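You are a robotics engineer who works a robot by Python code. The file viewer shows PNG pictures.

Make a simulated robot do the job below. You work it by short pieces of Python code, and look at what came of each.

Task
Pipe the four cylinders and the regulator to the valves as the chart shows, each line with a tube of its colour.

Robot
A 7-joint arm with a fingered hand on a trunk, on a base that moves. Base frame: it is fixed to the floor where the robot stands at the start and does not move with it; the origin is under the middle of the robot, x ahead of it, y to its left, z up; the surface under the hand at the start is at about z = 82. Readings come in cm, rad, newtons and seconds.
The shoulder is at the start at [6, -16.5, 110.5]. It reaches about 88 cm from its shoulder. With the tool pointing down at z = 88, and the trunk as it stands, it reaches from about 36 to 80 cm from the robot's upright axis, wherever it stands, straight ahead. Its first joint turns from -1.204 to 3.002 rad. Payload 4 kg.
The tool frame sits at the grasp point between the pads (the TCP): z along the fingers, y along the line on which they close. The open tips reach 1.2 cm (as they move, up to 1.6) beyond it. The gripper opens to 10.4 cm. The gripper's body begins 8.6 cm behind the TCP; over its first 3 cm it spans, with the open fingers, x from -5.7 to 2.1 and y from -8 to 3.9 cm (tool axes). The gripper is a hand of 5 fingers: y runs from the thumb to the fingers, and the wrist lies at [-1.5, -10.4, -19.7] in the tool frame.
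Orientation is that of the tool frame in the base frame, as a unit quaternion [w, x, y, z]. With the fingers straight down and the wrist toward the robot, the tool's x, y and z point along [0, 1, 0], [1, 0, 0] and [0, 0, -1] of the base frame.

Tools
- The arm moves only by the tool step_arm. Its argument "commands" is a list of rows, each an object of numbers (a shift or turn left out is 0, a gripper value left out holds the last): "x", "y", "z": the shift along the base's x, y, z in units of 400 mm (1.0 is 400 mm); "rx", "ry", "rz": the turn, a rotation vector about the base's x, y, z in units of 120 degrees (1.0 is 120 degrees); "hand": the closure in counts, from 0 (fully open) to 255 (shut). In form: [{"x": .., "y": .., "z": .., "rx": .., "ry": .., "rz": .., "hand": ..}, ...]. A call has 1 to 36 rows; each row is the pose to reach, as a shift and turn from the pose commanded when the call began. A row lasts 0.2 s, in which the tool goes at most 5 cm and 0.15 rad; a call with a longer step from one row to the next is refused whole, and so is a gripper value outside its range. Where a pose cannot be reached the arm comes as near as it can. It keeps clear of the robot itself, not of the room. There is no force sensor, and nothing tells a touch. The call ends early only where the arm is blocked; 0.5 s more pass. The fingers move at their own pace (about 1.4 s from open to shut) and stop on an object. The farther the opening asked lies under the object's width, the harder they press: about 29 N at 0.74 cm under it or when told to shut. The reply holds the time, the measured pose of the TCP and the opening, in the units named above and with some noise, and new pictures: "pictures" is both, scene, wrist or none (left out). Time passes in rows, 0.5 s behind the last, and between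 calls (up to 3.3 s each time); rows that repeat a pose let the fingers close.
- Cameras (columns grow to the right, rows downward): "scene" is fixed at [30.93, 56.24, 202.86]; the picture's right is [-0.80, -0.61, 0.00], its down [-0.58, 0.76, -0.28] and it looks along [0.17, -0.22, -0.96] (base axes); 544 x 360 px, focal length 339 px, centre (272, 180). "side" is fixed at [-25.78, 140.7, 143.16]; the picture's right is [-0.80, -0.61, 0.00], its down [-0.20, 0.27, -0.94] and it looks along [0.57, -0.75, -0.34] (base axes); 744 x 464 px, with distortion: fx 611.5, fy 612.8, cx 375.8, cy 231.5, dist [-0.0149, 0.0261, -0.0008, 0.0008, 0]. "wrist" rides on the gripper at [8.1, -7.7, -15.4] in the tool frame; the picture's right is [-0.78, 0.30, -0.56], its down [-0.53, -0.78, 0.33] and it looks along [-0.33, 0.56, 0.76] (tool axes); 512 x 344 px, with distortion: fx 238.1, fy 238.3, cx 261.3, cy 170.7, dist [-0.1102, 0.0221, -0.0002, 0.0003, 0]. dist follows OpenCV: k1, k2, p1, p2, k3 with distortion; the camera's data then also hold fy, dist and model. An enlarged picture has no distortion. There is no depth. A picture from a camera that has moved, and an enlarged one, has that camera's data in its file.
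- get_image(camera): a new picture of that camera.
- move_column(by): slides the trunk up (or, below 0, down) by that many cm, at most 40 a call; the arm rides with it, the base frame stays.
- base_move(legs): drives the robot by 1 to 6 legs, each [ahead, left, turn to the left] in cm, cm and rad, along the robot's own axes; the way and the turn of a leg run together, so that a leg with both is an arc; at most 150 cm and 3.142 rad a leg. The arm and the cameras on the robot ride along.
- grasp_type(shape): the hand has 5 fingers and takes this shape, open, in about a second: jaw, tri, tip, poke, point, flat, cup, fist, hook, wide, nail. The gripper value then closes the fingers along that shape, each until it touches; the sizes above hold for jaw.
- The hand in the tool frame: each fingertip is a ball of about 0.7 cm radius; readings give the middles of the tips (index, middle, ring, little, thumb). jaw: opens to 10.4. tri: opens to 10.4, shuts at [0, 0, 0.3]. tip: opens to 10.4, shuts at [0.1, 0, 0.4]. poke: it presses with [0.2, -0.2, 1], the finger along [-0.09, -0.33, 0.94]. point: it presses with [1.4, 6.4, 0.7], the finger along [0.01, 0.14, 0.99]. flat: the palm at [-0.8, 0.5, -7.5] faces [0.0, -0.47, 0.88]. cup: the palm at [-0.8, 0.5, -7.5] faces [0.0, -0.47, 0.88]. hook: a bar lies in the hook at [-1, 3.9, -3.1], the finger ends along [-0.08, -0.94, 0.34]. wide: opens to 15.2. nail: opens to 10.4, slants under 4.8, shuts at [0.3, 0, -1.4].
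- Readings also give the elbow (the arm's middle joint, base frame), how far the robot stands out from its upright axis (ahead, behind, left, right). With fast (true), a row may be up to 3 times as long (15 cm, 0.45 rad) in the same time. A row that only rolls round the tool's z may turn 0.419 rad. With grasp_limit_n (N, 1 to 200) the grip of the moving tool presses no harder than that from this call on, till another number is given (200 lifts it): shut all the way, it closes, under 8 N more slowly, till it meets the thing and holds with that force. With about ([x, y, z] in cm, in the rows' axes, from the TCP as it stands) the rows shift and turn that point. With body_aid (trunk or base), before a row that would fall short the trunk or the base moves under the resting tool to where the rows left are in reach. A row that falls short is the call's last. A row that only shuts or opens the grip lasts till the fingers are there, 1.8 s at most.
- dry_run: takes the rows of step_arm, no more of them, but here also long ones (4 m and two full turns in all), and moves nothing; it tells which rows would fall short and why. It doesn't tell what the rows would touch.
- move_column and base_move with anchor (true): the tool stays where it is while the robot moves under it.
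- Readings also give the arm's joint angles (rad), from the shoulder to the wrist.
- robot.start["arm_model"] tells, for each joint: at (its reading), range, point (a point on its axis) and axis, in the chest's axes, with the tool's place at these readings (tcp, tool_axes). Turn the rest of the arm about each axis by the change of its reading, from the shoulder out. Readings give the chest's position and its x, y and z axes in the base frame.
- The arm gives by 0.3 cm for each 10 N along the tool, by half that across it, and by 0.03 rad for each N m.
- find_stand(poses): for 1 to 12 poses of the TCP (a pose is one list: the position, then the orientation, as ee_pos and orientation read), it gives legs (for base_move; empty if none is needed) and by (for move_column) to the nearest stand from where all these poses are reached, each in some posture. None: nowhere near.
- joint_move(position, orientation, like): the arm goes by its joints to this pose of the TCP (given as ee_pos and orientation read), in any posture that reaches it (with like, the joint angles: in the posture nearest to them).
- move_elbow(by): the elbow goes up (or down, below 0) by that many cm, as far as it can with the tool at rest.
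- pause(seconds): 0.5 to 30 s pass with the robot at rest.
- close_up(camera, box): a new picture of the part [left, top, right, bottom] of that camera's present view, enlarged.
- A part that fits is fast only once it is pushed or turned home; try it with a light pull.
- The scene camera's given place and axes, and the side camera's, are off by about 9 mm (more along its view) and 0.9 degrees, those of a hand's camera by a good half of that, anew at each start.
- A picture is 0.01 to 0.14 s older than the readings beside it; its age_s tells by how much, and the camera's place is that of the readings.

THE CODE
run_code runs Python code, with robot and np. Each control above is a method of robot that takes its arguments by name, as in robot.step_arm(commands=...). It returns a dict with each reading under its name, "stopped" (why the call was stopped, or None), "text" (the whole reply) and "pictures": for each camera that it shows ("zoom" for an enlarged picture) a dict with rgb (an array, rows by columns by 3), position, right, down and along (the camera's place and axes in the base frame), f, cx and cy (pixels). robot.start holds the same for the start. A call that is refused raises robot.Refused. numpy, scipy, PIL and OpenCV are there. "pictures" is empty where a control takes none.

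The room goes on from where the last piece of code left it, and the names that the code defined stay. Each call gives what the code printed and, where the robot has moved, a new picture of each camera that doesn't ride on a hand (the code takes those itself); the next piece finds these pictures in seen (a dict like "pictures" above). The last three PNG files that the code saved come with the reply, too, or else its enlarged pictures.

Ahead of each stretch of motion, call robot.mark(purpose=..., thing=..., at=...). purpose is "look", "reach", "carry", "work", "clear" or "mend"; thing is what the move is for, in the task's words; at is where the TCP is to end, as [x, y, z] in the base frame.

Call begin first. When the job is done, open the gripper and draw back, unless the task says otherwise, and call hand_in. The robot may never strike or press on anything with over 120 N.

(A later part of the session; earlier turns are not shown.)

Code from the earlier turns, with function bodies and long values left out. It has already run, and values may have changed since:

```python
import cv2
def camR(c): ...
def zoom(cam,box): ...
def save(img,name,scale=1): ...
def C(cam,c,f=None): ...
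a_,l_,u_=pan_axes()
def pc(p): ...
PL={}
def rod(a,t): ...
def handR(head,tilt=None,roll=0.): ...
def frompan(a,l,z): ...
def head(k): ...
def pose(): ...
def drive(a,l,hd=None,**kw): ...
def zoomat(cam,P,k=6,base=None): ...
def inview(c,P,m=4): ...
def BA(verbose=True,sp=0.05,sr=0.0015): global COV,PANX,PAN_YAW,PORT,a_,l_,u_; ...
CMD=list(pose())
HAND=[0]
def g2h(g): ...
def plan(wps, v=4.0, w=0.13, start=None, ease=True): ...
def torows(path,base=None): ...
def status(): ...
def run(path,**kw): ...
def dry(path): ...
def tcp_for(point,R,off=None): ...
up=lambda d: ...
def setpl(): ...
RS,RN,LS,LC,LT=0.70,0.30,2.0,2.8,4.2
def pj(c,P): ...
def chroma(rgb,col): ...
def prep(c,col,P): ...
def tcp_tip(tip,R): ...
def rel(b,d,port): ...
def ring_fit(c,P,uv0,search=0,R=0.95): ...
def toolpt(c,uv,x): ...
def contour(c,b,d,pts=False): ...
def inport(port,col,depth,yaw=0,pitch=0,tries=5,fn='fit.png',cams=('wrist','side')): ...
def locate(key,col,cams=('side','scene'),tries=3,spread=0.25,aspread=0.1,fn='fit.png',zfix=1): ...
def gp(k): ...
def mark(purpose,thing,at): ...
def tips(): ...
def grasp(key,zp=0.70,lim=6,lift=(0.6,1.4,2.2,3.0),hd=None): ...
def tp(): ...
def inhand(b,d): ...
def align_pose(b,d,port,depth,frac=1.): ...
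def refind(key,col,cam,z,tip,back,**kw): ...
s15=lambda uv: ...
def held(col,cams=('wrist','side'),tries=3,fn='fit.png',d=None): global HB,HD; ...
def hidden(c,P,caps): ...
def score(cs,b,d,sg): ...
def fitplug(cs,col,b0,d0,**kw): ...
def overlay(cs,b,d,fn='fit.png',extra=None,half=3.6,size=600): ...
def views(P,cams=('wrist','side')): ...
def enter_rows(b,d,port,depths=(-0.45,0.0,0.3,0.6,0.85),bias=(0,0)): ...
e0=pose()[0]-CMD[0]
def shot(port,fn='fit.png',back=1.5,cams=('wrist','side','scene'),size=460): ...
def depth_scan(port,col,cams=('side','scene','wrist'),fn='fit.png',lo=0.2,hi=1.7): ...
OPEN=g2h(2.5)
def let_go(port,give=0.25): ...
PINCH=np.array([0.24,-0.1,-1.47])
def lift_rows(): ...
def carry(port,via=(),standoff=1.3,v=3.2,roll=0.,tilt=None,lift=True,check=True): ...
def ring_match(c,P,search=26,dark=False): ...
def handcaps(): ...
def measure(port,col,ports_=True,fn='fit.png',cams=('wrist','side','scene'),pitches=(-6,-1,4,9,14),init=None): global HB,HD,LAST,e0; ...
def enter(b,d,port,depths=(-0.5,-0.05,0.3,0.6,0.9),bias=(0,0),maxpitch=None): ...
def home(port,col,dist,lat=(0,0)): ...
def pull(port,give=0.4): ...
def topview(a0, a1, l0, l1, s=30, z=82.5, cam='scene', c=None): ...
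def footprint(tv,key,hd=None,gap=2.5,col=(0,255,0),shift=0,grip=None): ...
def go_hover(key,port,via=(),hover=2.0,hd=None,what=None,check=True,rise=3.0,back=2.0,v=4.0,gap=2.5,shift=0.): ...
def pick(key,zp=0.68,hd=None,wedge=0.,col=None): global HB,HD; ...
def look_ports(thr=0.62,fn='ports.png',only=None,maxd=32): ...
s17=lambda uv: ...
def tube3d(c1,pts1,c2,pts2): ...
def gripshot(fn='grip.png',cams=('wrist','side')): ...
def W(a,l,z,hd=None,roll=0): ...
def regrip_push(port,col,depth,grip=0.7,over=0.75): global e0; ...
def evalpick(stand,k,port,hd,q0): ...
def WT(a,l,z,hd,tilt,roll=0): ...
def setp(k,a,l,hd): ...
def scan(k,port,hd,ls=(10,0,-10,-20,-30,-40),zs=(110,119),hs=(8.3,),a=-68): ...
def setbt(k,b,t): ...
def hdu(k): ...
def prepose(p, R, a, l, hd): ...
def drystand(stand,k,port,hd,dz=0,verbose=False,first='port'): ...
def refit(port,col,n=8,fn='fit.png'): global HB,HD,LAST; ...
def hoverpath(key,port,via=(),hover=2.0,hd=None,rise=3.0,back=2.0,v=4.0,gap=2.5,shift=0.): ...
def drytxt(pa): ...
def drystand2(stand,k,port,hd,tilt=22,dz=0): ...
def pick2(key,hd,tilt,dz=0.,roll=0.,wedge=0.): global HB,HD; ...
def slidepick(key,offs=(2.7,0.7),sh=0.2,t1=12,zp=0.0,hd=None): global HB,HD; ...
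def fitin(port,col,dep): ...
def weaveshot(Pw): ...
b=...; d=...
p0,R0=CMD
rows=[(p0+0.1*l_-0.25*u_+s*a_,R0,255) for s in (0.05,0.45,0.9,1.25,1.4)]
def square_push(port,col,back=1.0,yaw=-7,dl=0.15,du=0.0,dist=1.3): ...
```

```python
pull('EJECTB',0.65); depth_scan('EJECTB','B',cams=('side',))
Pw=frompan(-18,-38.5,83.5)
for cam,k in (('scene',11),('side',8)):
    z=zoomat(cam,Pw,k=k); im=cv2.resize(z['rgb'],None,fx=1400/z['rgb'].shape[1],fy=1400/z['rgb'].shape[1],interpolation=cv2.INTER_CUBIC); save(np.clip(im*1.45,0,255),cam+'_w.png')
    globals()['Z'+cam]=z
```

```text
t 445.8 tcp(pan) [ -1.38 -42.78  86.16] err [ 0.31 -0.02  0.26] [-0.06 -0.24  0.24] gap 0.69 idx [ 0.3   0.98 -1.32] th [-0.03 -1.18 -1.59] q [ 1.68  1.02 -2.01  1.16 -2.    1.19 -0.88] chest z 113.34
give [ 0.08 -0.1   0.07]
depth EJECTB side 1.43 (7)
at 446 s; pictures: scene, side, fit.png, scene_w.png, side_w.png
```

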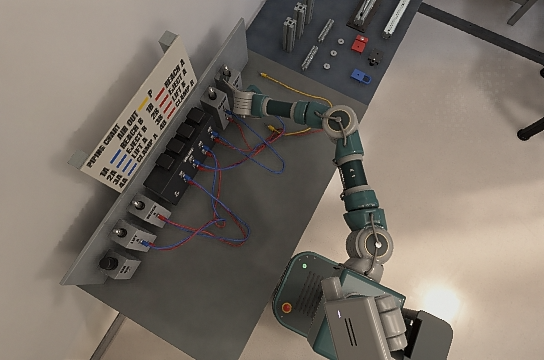

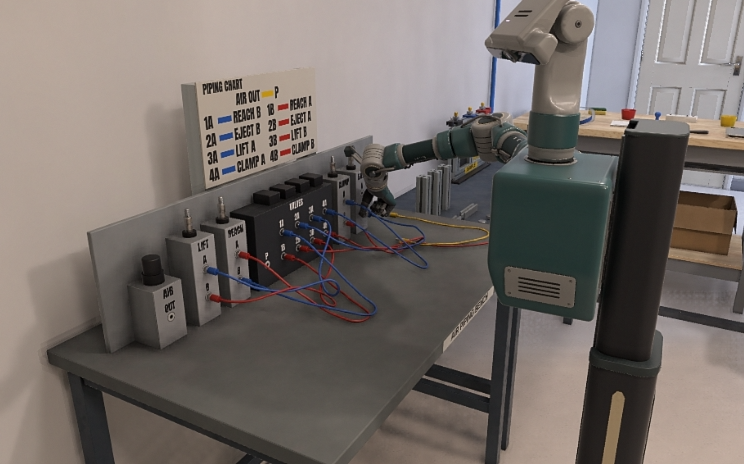

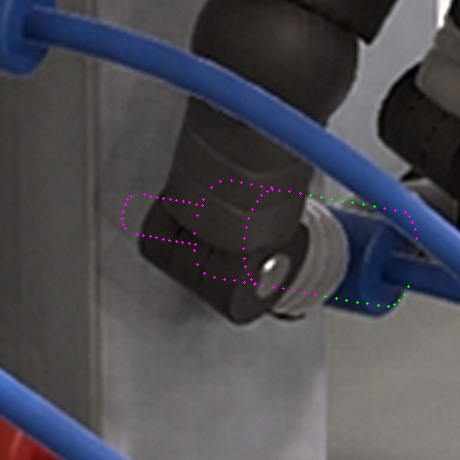

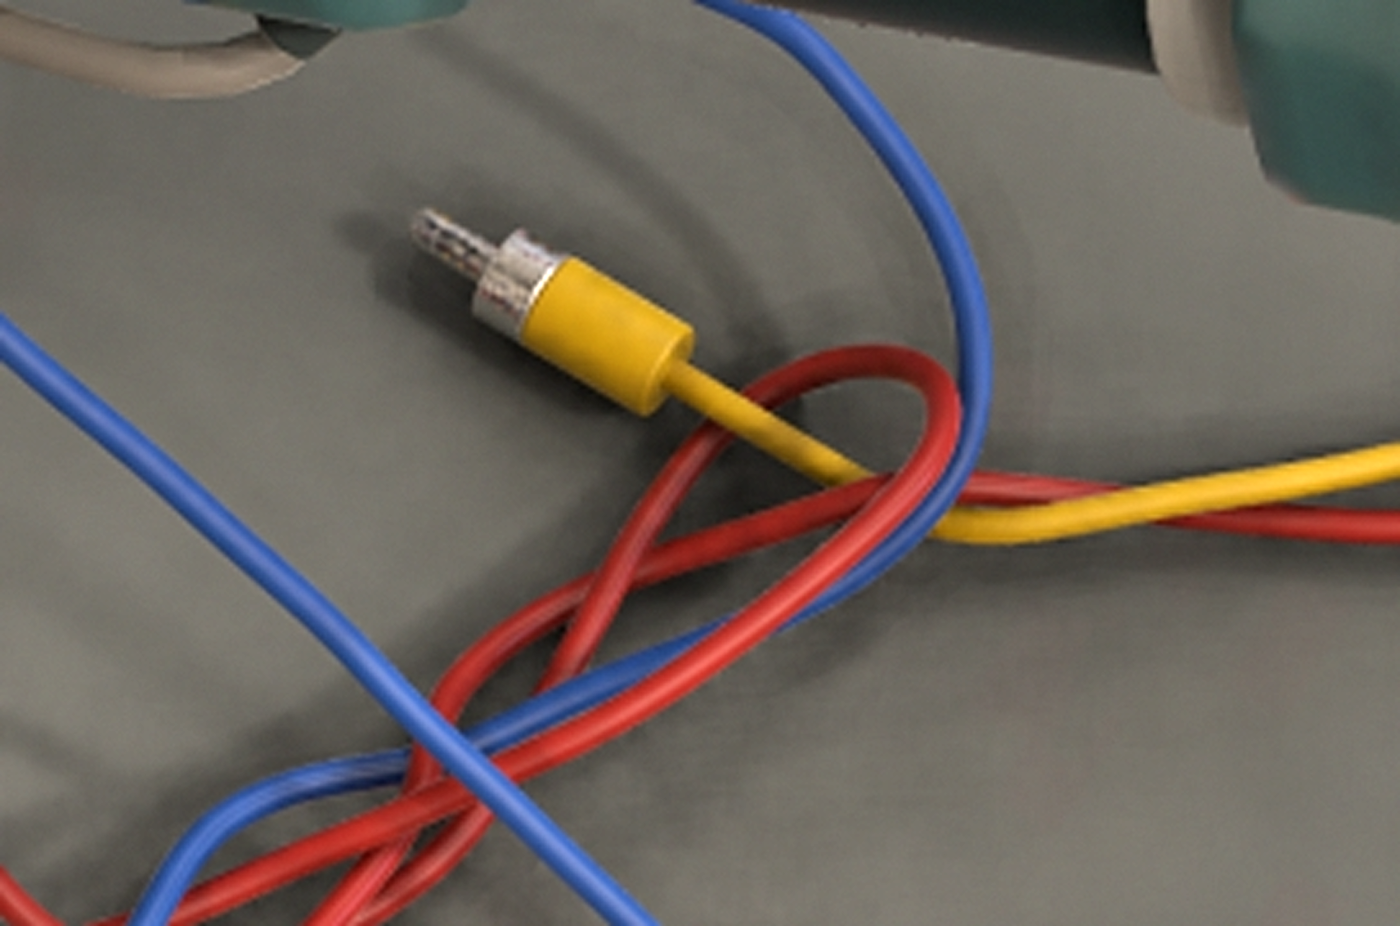

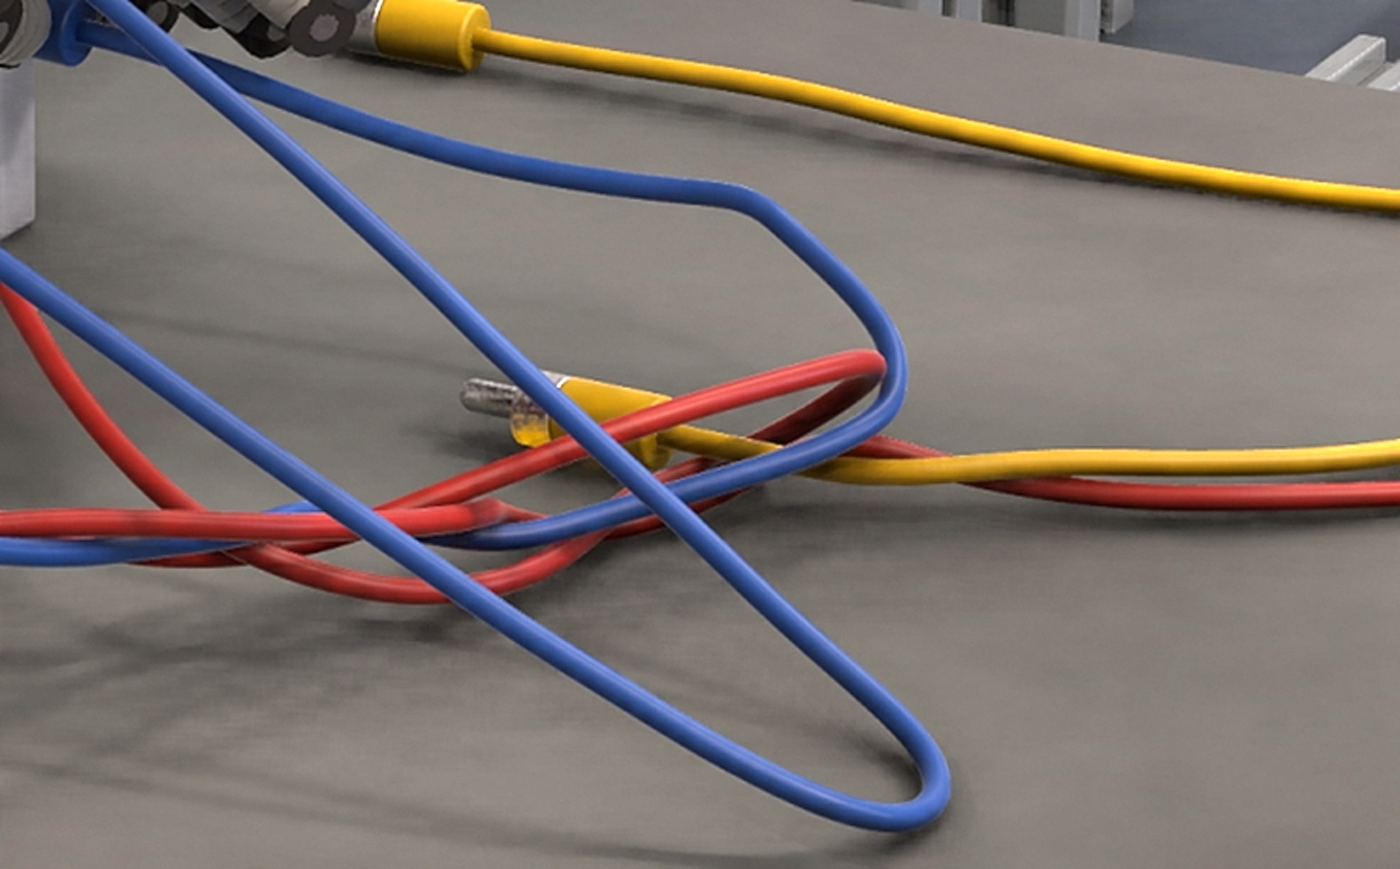

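```python
def camof(name,z):
    c=dict(C(name,z)); c['_R']=camR(c); c['k']=z['rgb'].shape[1]/1400; return c
cS,cD=camof('scene',Zscene),camof('side',Zside)
def ray(c,uv):
    u=(np.array(uv)+0.5)*c['k']-0.5; v=np.array([(u[0]-c['cx'])/c['f'],(u[1]-c['cy'])/c['f'],1.])@c['_R']; return c['position'],v
def dense(pl):
    pl=np.array(pl,float); s=np.r_[0,np.cumsum(np.linalg.norm(np.diff(pl,axis=0),axis=1))]; t=np.linspace(0,s[-1],600); return np.c_[np.interp(t,s,pl[:,0]),np.interp(t,s,pl[:,1])]
def tri(top,side,zr=(82.1,88)):
    D=dense(side); out=[]
    for uv in top:
        o,v=ray(cS,uv); zs=np.arange(*zr,0.03); P=o+((zs-o[2])/v[2])[:,None]*v; q=(pj(cD,P)+0.5)/cD['k']-0.5
        e=np.linalg.norm(q[:,None]-D[None],axis=2).min(1); i=e.argmin(); out.append(np.r_[pc(P[i]),e[i]])
    return np.array(out).round(2)
print('R2 upper\n',tri([(300,855),(400,815),(500,775),(600,725),(700,670),(800,595),(880,520),(930,455),(942,410)],[(250,550),(390,510),(480,478),(560,450),(660,415),(760,385),(850,362),(878,368)]))
print('R2 lower\n',tri([(915,368),(870,360),(810,372),(740,415),(700,450),(650,525),(610,585),(570,660)],[(878,368),(850,392),(790,425),(740,450),(690,470),(630,500),(590,540),(520,575),(430,590)]))
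print('R3\n',tri([(450,690),(500,640),(580,595),(660,565),(760,530),(860,495),(980,487),(1080,495),(1200,512),(1390,528)],[(500,512),(540,522),(610,530),(660,515),(730,492),(800,462),(865,446),(930,460),(1000,485),(1100,493),(1400,492)]))
print('B1\n',tri([(500,728),(600,685),(720,640),(820,600),(900,545),(955,485),(975,400),(970,310),(940,220),(880,125),(800,35)],[(450,540),(520,530),(600,515),(690,490),(780,462),(860,428),(893,385),(885,335),(830,265),(750,200),(600,180),(450,152),(240,85)]))
print('Y\n',tri([(675,378),(760,428),(850,478),(940,522),(1010,528),(1100,512),(1250,485),(1390,460)],[(660,436),(740,447),(830,466),(900,472),(1000,465),(1200,462),(1400,452)]))
b=frompan(-15.8,-39.2,82.9); d=frompan(-11.7,-39.2,82.8)-b; d/=np.linalg.norm(d); PL['Y1']=(b+LT*d,b); locate('Y1','Y',fn='fit2.png',zfix=None,tries=6,spread=0.4)
```

```text
R2 upper
 [[-16.05 -30.49  84.44   0.12]
 [-17.02 -31.5   84.8    0.68]
 [-17.98 -32.52  85.13   0.6 ]
 [-18.85 -33.7   85.37   0.64]
 [-19.68 -34.95  85.58   0.42]
 [-20.34 -36.53  85.58   0.59]
 [-20.74 -38.05  85.43   0.61]
 [-20.82 -39.36  85.04   0.34]
 [-20.59 -40.15  84.71   0.61]]
R2 lower
 [[-19.83 -40.89  83.84   0.14]
 [-19.14 -40.91  83.33   0.41]
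 [-18.41 -40.56  82.85   0.51]
 [-17.83 -39.63  82.61   0.48]
 [-17.58 -38.93  82.55   0.42]
 [-17.53 -37.58  82.67   0.35]
 [-17.47 -36.54  82.67   0.35]
 [-17.49 -35.37  82.52   0.43]]
R3
 [[-16.42 -33.94  83.24   0.42]
 [-16.55 -35.1   82.7    0.53]
 [-17.09 -36.39  82.22   0.35]
 [-17.87 -37.25  82.34   0.4 ]
 [-18.89 -38.22  82.7    0.14]
 [-19.93 -39.16  83.15   0.64]
 [-21.32 -40.02  83.21   0.84]
 [-22.49 -40.76  82.73   0.72]
 [-24.03 -41.39  82.58   0.53]
 [-26.43 -42.4   82.64   0.42]]
B1
 [[-17.27 -33.79  83.21   0.68]
 [-18.17 -34.96  83.3    0.44]
 [-19.34 -36.21  83.57   0.84]
 [-20.3  -37.26  83.87   1.03]
 [-21.48 -37.1   87.35   0.45]
 [-21.45 -38.82  85.82   0.31]
 [-20.83 -40.7   84.23   3.03]
 [-20.17 -41.8   84.32   0.31]
 [-19.29 -42.53  84.89   0.09]
 [-18.05 -43.09  85.55   0.76]
 [-16.59 -43.49  86.12   0.45]]
Y
 [[-16.84 -39.58  82.88   0.72]
 [-18.23 -39.43  83.     0.42]
 [-19.67 -39.36  83.03   0.69]
 [-21.06 -39.35  83.09   0.68]
 [-21.95 -39.7   83.15   0.4 ]
 [-22.91 -40.5   83.15   0.11]
 [-24.51 -41.88  83.03   0.49]
 [-26.   -43.18  82.91   0.22]]
Y1 score 84 back [-16.73 -39.53  82.97] head 1.9 pitch -3.3
at 446 s; pictures: fit2.png
```

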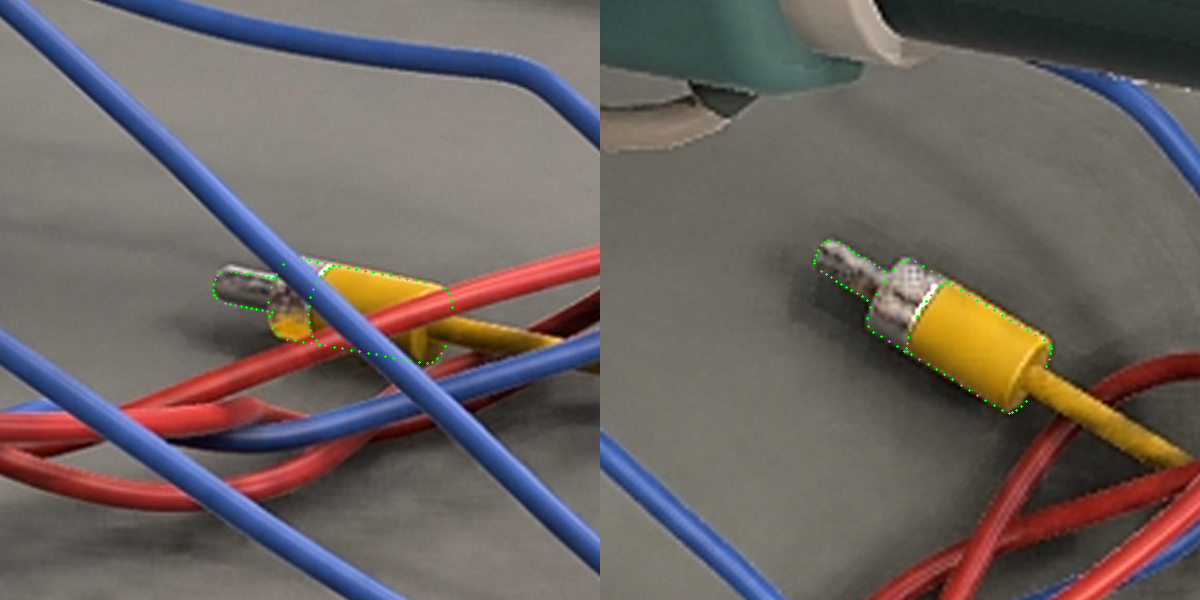

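```python
t,b0=PL['Y1']; dn=(t-b0)/LT; dh=np.r_[dn[:2],0]/np.linalg.norm(dn[:2]); hY=np.degrees(head('Y1')); GC=2.35
g=b0+GC*dh; g[2]=82.75; Rr=handR(np.radians(hY-180+2),np.radians(15)); p=tcp_for(g,Rr)
pa=let_go('EJECTB',give=0.05); st=pa[-1][:2]; h0=HAND[0]; HAND[0]=OPEN
pa+=plan([(st[0]+up(3.5)-2.5*a_,st[1]),WT(-14,-41,98,-40,18),WT(-17,-39,99,-110,15),(p+up(9)+2*l_-0.8*a_,Rr,g2h(2.3)),(p+up(3.2)+1.7*l_,Rr,g2h(2.3)),(p+up(2.1)+0.1*l_,Rr,g2h(2.3))],start=st); HAND[0]=h0
R1=handR(np.radians(hY-180+14),np.radians(-12)); ex=[(p,Rr,200),(tcp_for(g+up(2.1)+1.2*l_,R1),R1,200),(tcp_for(g+up(2.1)+0.7*l_-5*a_,R1),R1,200)]
print(len(pa),drytxt(pa+ex)); PA=pa
for q,R,_ in pa[2::2]: print(pc(q+R@PINCH).round(1),'wrist',pc(q+R@np.array([-1.5,-10.4,-19.7])).round(1),'cam',pc(q+R@np.array([8.1,-7.7,-15.4])).round(1))
```

```text
30 would fall short: row 18, 19, 20, 21, 22, 23, 30, 31 (row 18: joint 3, 6 at its end (1 is at the shoulder); short by 0.2 cm and 0.122 rad; another posture of the arm reaches the last pose; with body_aid the robot looks for a place
[ -3.2 -42.8  89.2] wrist [-10.3 -34.2 106.9] cam [ -0.3 -38.5 106.1]
[ -7.6 -42.2  93.7] wrist [-12.3 -31.9 111.4] cam [ -3.3 -38.  110.3]
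[-11.7 -41.5  96.7] wrist [-12.6 -29.7 114. ] cam [ -5.5 -37.8 112.9]
[-14. -41.  98.] wrist [-11.1 -28.7 114.8] cam [ -6.2 -38.4 113.7]
[-15.2 -40.7  98.4] wrist [ -9.2 -29.7 115.3] cam [ -6.9 -40.3 114.1]
[-16.  -40.2  98.7] wrist [ -7.5 -31.4 115.7] cam [ -8.  -42.1 114.3]
[-16.6 -39.7  98.9] wrist [ -6.2 -33.5 116. ] cam [ -9.4 -43.8 114.5]
[-17.  -39.3  99. ] wrist [ -5.2 -36.1 116.1] cam [-10.9 -45.2 114.5]
[-17.  -38.9  99. ] wrist [ -4.8 -39.  116.1] cam [-12.7 -46.3 114.5]
[-16.8 -38.5  98.4] wrist [ -5.  -41.7 115.6] cam [-14.5 -46.8 113.9]
[-16.4 -38.1  97.1] wrist [ -5.8 -44.1 114.3] cam [-16.3 -46.7 112.6]
[-15.9 -37.9  95.1] wrist [ -7.2 -46.3 112.3] cam [-17.9 -46.2 110.6]
[-15.3 -37.8  92.5] wrist [ -9.1 -48.2 109.6] cam [-19.4 -45.3 108. ]
[-14.4 -38.2  85.7] wrist [ -8.8 -48.9 102.9] cam [-18.9 -45.5 101.2]
at 446 s; pictures: scene, side
```

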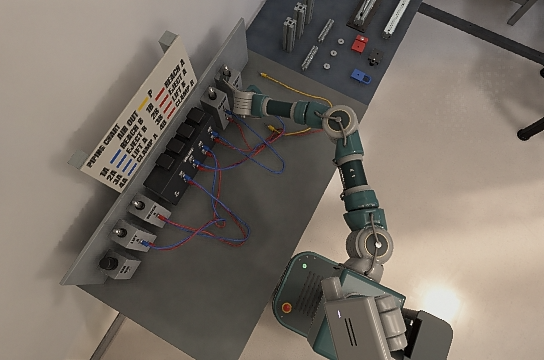

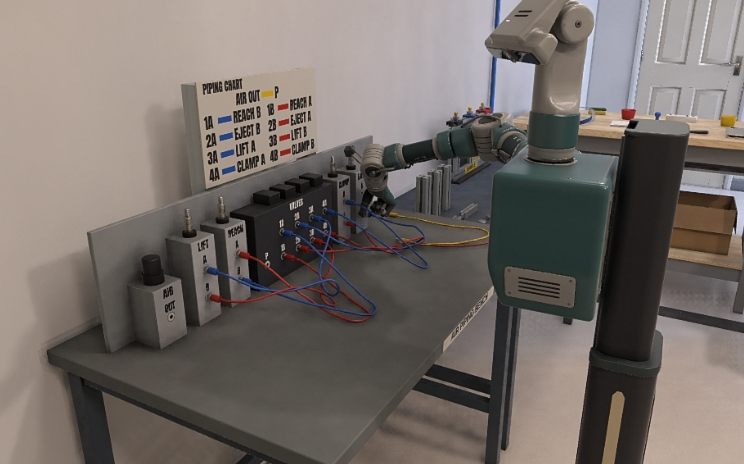

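```python
def revpath(t0,tm,dp=27,rollm=0,roll=0,z=99):
    Rr=handR(np.radians(hY-180+2),np.radians(t0),np.radians(roll)); p=tcp_for(g,Rr)
    pa=let_go('EJECTB',give=0.05); st=pa[-1][:2]; h0=HAND[0]; HAND[0]=OPEN
    pa+=plan([(st[0]+up(3.5)-2.5*a_,st[1]),WT(-15,-41,z-1,-40,(tm+22)/2,rollm/2),WT(-18,-39,z,-110,tm,rollm),(p+up(9)+2*l_-0.8*a_,Rr,g2h(2.3)),(p+up(3.2)+1.7*l_,Rr,g2h(2.3)),(p+up(2.1)+0.1*l_,Rr,g2h(2.3))],start=st); HAND[0]=h0
    R1=handR(np.radians(hY-180+14),np.radians(t0-dp),np.radians(roll)); ex=[(p,Rr,200),(tcp_for(g+up(2.1)+1.2*l_,R1),R1,200),(tcp_for(g+up(2.1)+0.7*l_-5*a_,R1),R1,200)]
    return pa,ex
for t0,tm,rm,r in [(15,0,0,0),(8,0,0,0),(8,0,12,0),(0,0,10,0),(8,5,15,8),(0,-5,0,0),(8,0,-12,0)]:
    pa,ex=revpath(t0,tm,rollm=rm,roll=r); print(t0,tm,rm,r,len(pa),drytxt(pa+ex))
print([(j['range']) for j in robot.start['arm_model']['joints']] if 'joints' in robot.start['arm_model'] else robot.start['arm_model'])
```

```text
15 0 0 0 31 would fall short: row 31, 32 (row 31: joint 4 at its end (1 is at the shoulder); short by 1.5 cm and 0.0 rad; another posture of the arm reaches the last pose; with body_aid the robot looks for a place from which the rows are in r
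8 0 0 0 30 ok
8 0 12 0 30 ok
0 0 10 0 30 ok
8 5 15 8 30 ok
0 -5 0 0 30 ok
8 0 -12 0 31 would fall short: row 14, 15, 16, 17, 18, 19, 20, 21, 22, 23, 24, 25, 26, 27 (row 14: joint 3, 6 at its end (1 is at the shoulder); short by 0.3 cm and 0.052 rad; another posture of the arm reaches the last pose; with body_aid the
{'at': [2.13297, 0.58259, -1.28264, 1.59506, -1.63729, 1.8141, -2.14745], 'range': [[-1.15192, 2.96706], [-0.40143, 2.56563], [-2.56563, 2.56563], [0.03491, 2.51327], [-2.86234, 2.86234], [-2.00713, 2.00713], [-3.00197, 3.00197]], 'point': [[5.72, -9.27, 0.02], [5.72, -16.27, 0.04], [12.92, -21.87, 4.61], [30.29, -33.34, 16.31], [34.55, -26.06, 22.45], [40.56, -8.33, 33.54], [43.89, -8.34, 29.16]], 'axis': [[0.0, -1.0, 0.0021], [0.5351, -0.0018, -0.8448], [0.7054, -0.5493, 0.448], [-0.6451, -0.2358, 0.7268], [0.2764, 0.8148, 0.5097], [-0.6679, 0.5441, -0.5077], [0.6041, -0.002, -0.7969]], 'slides': [False, False, False, False, False, False, False], 'tcp': [51.06, -6.87, 13.84], 'tool_axes': [[0.0002, 1.0, -0.0024], [1.0, -0.0002, 0.0028], [0.0028, -0.0024, -1.0]]}
at 446 s; pictures: scene, side
```

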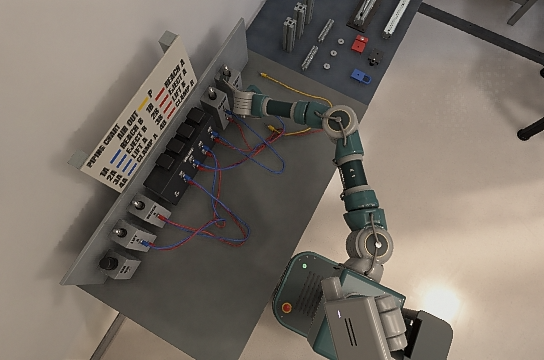

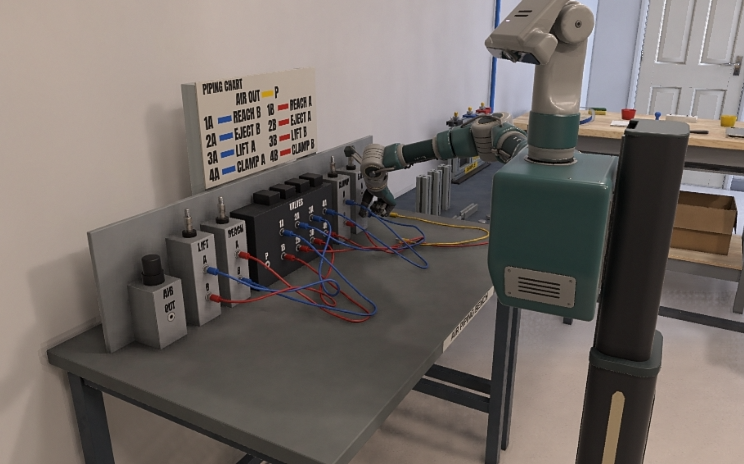

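```python
T0,RO=6,6
pa,ex=revpath(T0,0,rollm=10,roll=RO); tx=drytxt(pa+ex); print(tx)
Rr=handR(np.radians(hY-180+2),np.radians(T0),np.radians(RO))
if tx=='ok':
    mark('reach','yellow tube, plug caught at the red line',tcp_for(g,Rr)); run(pa); tips()
    depth_scan('EJECTB','B',cams=('side','scene'))
    locate('Y1','Y',cams=('wrist','side','scene'),fn='fit2.png',zfix=None,tries=4,spread=0.15,aspread=0.05); weaveshot(frompan(-17,-39.5,83.4))
```

```text
ok
t 453.8 tcp(pan) [-14.42 -40.07  83.75] err [-0.06 -0.33  0.39] [-0.1   0.07  0.29] gap 2.41 idx [ 0.2   1.92 -1.44] th [ 0.19 -1.93 -1.5 ] q [ 1.58  1.05 -1.99  0.74 -0.76  1.53  1.31] chest z 113.2
tips [-14.33 -38.01  84.99] [-14.58 -41.82  85.46] dist 3.85
depth EJECTB side 1.34 (32) scene 1.34 (41)
Y1 score 97 back [-16.6  -39.59  82.97] head 4.8 pitch 1.3
at 454 s; pictures: scene, side, fit.png, fit2.png, weave.png
```

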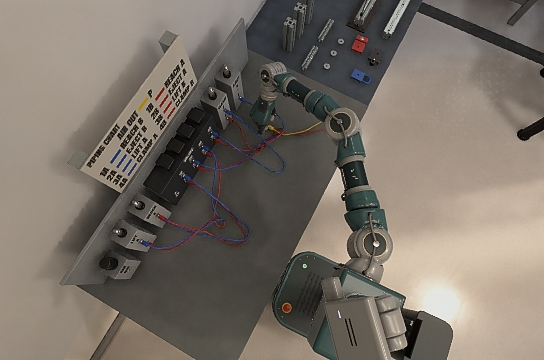

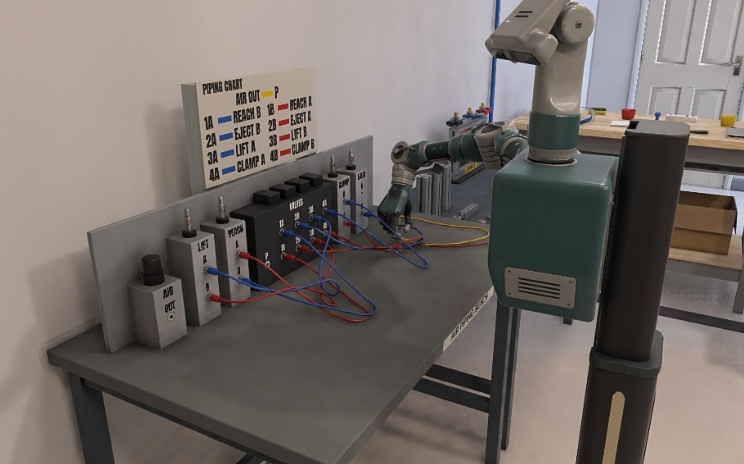

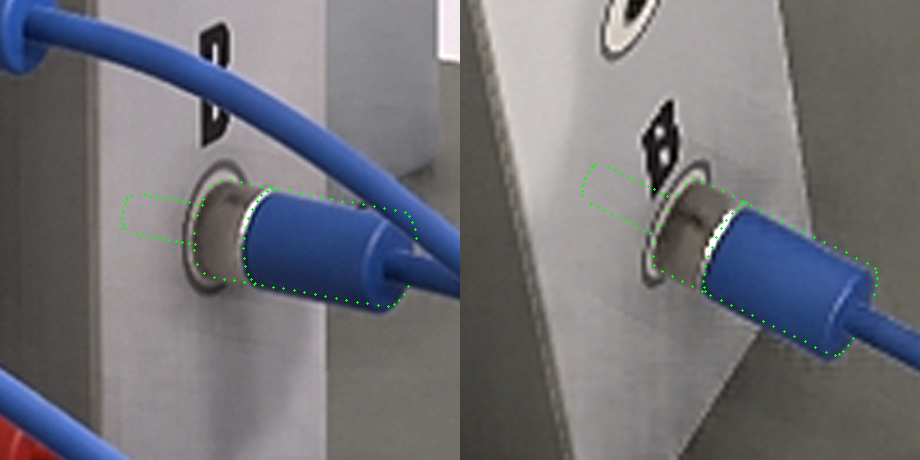

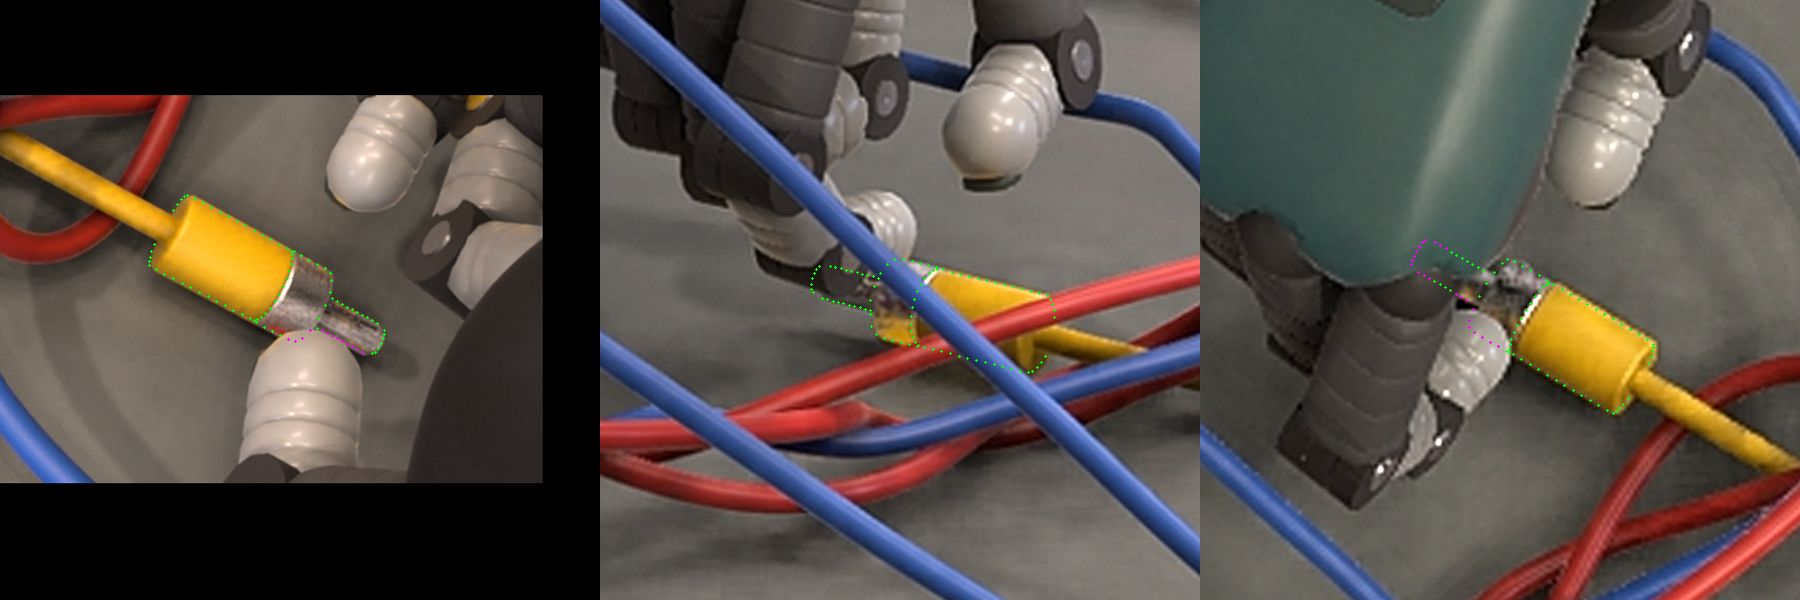

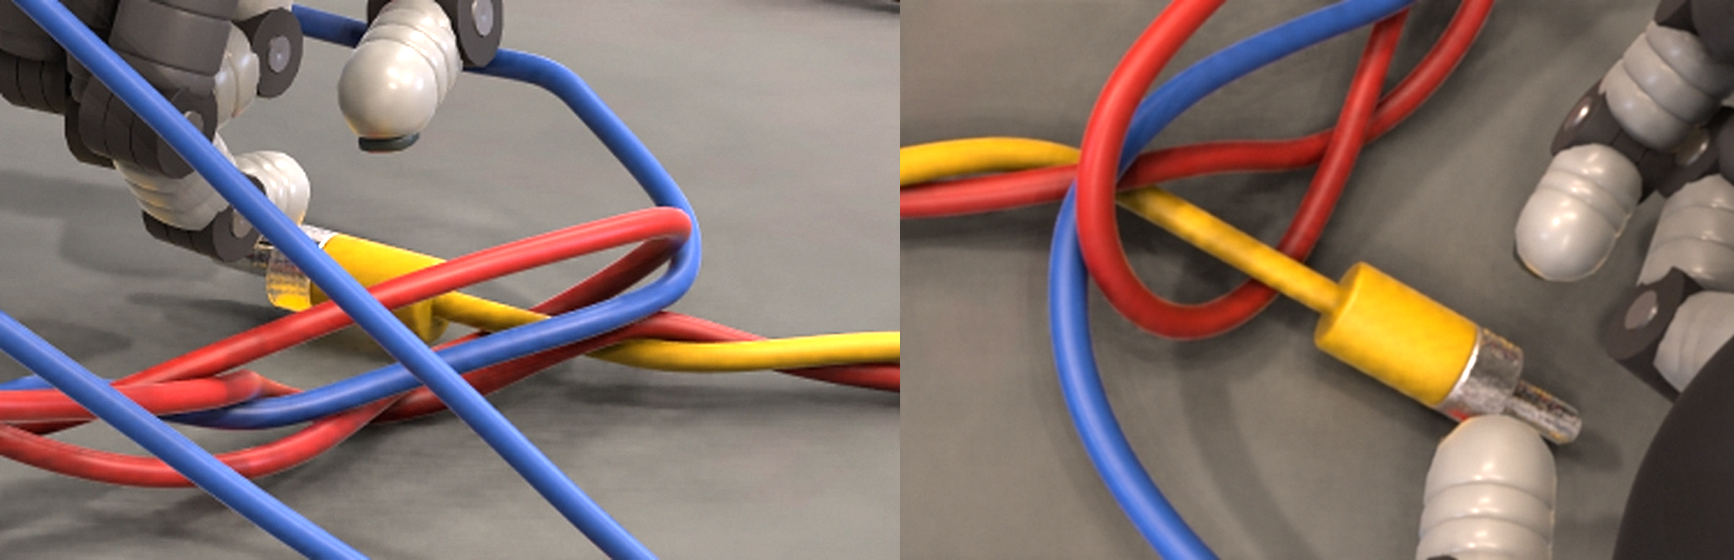

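```python
t,b0=PL['Y1']; dn=(t-b0)/LT; dh=np.r_[dn[:2],0]/np.linalg.norm(dn[:2]); hY=np.degrees(head('Y1')); GC=2.3
g=b0+GC*dh; g[2]=82.88; Rr=handR(np.radians(hY-180),np.radians(T0),np.radians(RO)); p=tcp_for(g,Rr); CMD[:]=pose()
run(plan([(p+up(0.9),Rr),(p,Rr)],v=1.2)+[(p,Rr,255)]*4,grasp_limit_n=5); P=tips(); dist=np.linalg.norm(P[0]-P[1]); weaveshot(frompan(-17,-39.5,83.4))
```

```text
t 456.6 tcp(pan) [-14.22 -39.35  81.39] err [-0.06  0.44 -0.  ] [-0.07  0.12  0.12] gap 0.91 idx [ 0.43  1.11 -1.35] th [ 0.17 -1.42 -1.48] q [ 1.52  1.02 -1.98  0.71 -0.73  1.5   1.27] chest z 113.2
tips [-14.43 -38.09  82.65] [-14.3  -40.6   83.02] dist 2.55
at 457 s; pictures: scene, side, weave.png
```

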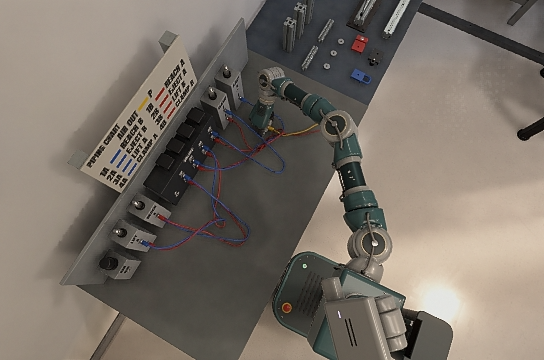

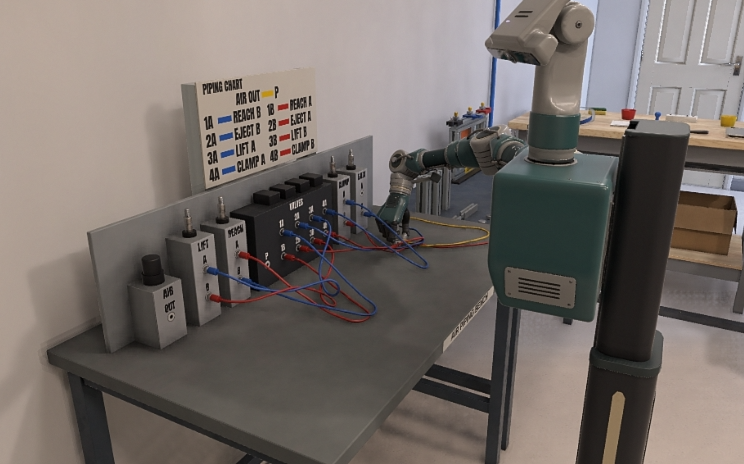

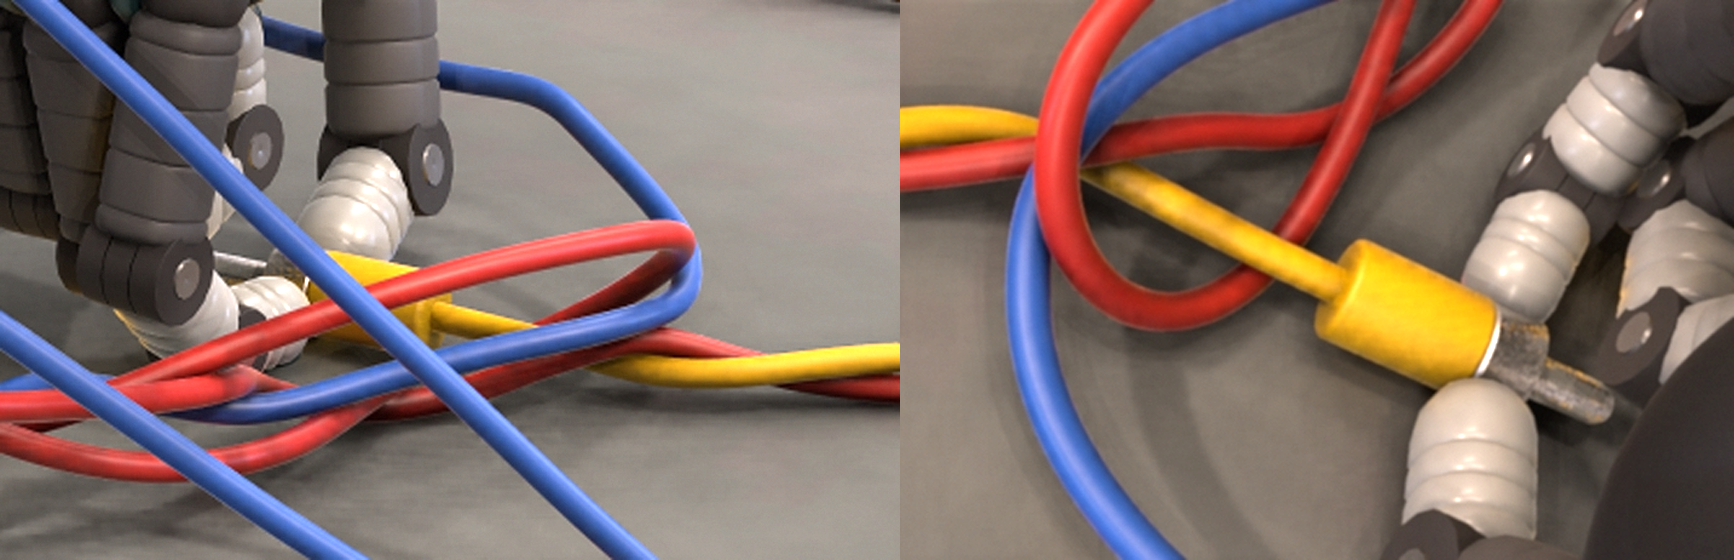

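```python
p0,R0=CMD; m0=p0+R0@PINCH; h2=np.radians(hY+6); dh=np.array([np.cos(h2),np.sin(h2),0]); R1=handR(h2-np.pi,np.radians(T0-27),np.radians(RO)); m1=m0+up(1.75)-0.1*dh+0.2*l_
mark('work','feed the yellow plug back through the red loop',tcp_for(m1-4*dh,R1))
run(plan([(tcp_for(m1,R1),R1,255)],w=0.11),grasp_limit_n=15); tips(); weaveshot(frompan(-17.5,-39.3,83.6))
pt,Rt=pose(); m=pt+Rt@PINCH; d0=dh*np.cos(0.47)+u_*np.sin(0.47); PL['Y1']=(m+(LT-2.05)*d0,m-2.05*d0); locate('Y1','Y',cams=('wrist','side','scene'),fn='fit2.png',zfix=None,tries=4,spread=0.15,aspread=0.08)
```

```text
t 458.3 tcp(pan) [-13.65 -39.27  83.36] err [-0.03  0.26  0.02] [ 0.04  0.12 -0.21] gap 0.7 idx [ 0.28  1.01 -1.32] th [ 0.17 -1.36 -1.69] q [ 1.63  1.34 -1.96  1.19 -0.76  1.12  1.02] chest z 113.09
tips [-14.43 -38.18  84.38] [-14.36 -40.5   85.01] dist 2.40
Y1 score 50 back [-16.49 -39.63  83.49] head 15.0 pitch 24.5
at 460 s; pictures: scene, side, weave.png, fit2.png
```

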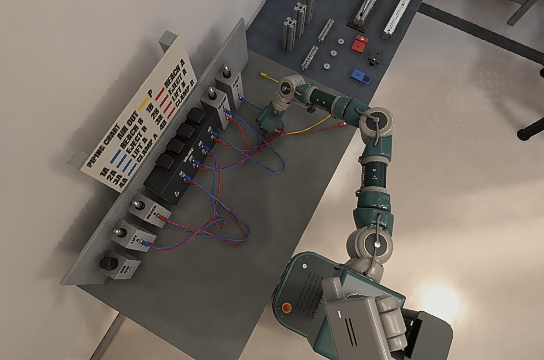

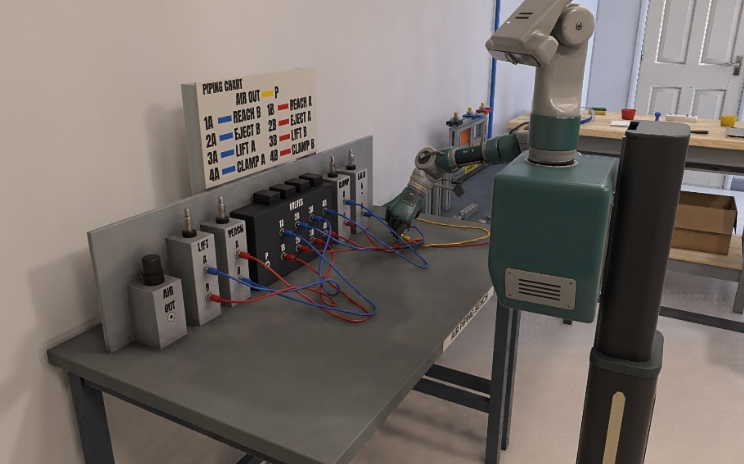

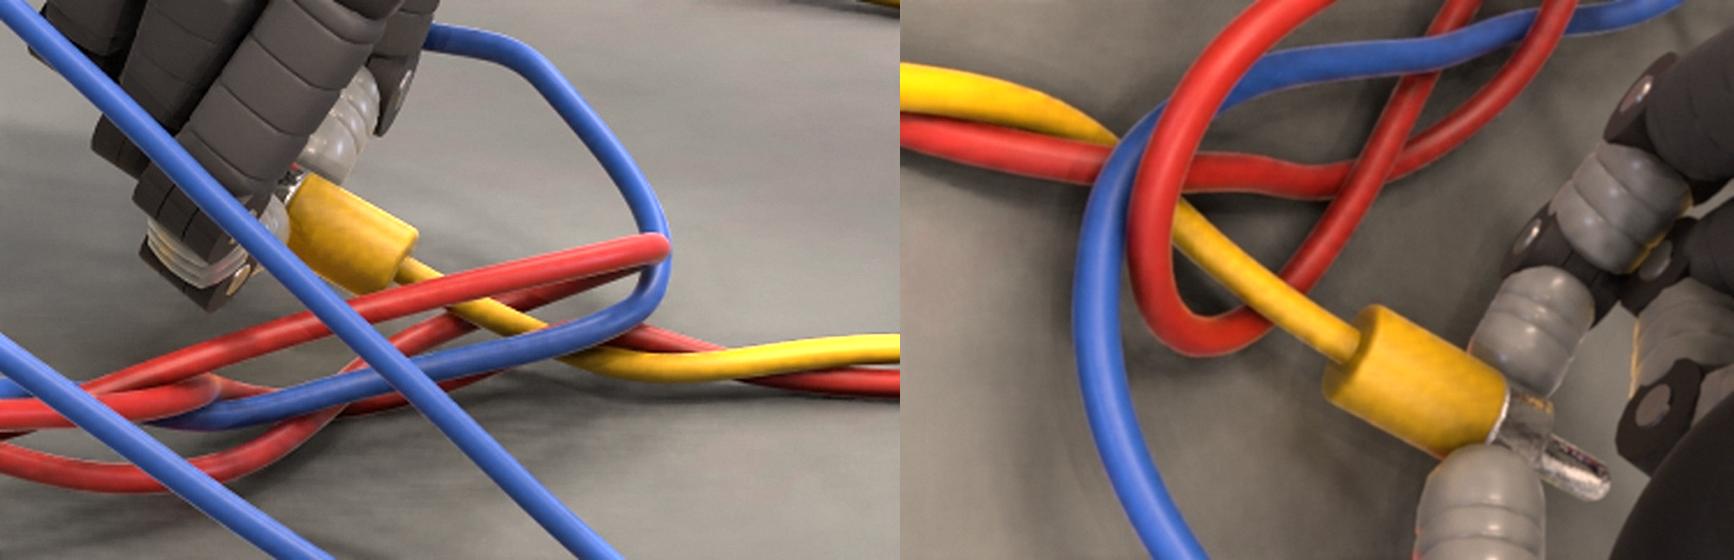

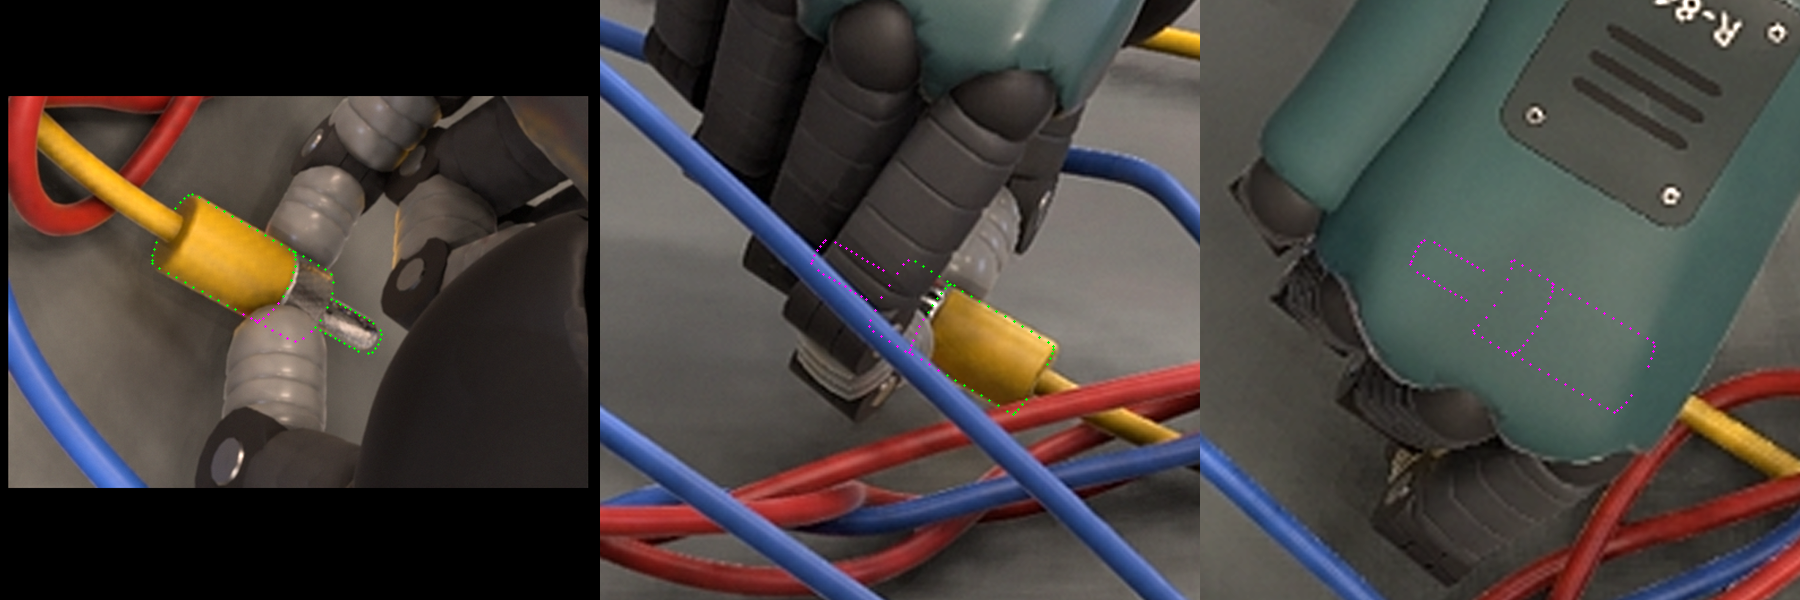

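```python
p0,R0=CMD; dp=-a_+0.08*l_
run([(p0+0.5*dp+up(0.22),R0,255),(p0+1.3*dp+up(0.3),R0,255),(p0+2.1*dp+up(0.3),R0,255),(p0+2.8*dp+up(0.3),R0,255)]); tips(); weaveshot(frompan(-19.5,-39.3,83.6))
z=zoom('side',[330,195,490,295]); save(np.clip(cv2.resize(z['rgb'],None,fx=2,fy=2,interpolation=cv2.INTER_CUBIC)*1.5,0,255),'side.png')
```

```text
t 462.2 tcp(pan) [-16.3  -38.99  83.65] err [0.11 0.34 0.01] [ 0.04  0.12 -0.21] gap 0.69 idx [ 0.28  1.01 -1.32] th [ 0.17 -1.36 -1.69] q [ 1.65  1.43 -1.95  1.3  -0.82  1.11  1.06] chest z 113.09
tips [-17.08 -37.9   84.67] [-17.01 -40.21  85.3 ] dist 2.40
at 462 s; pictures: scene, side, weave.png, side.png
```

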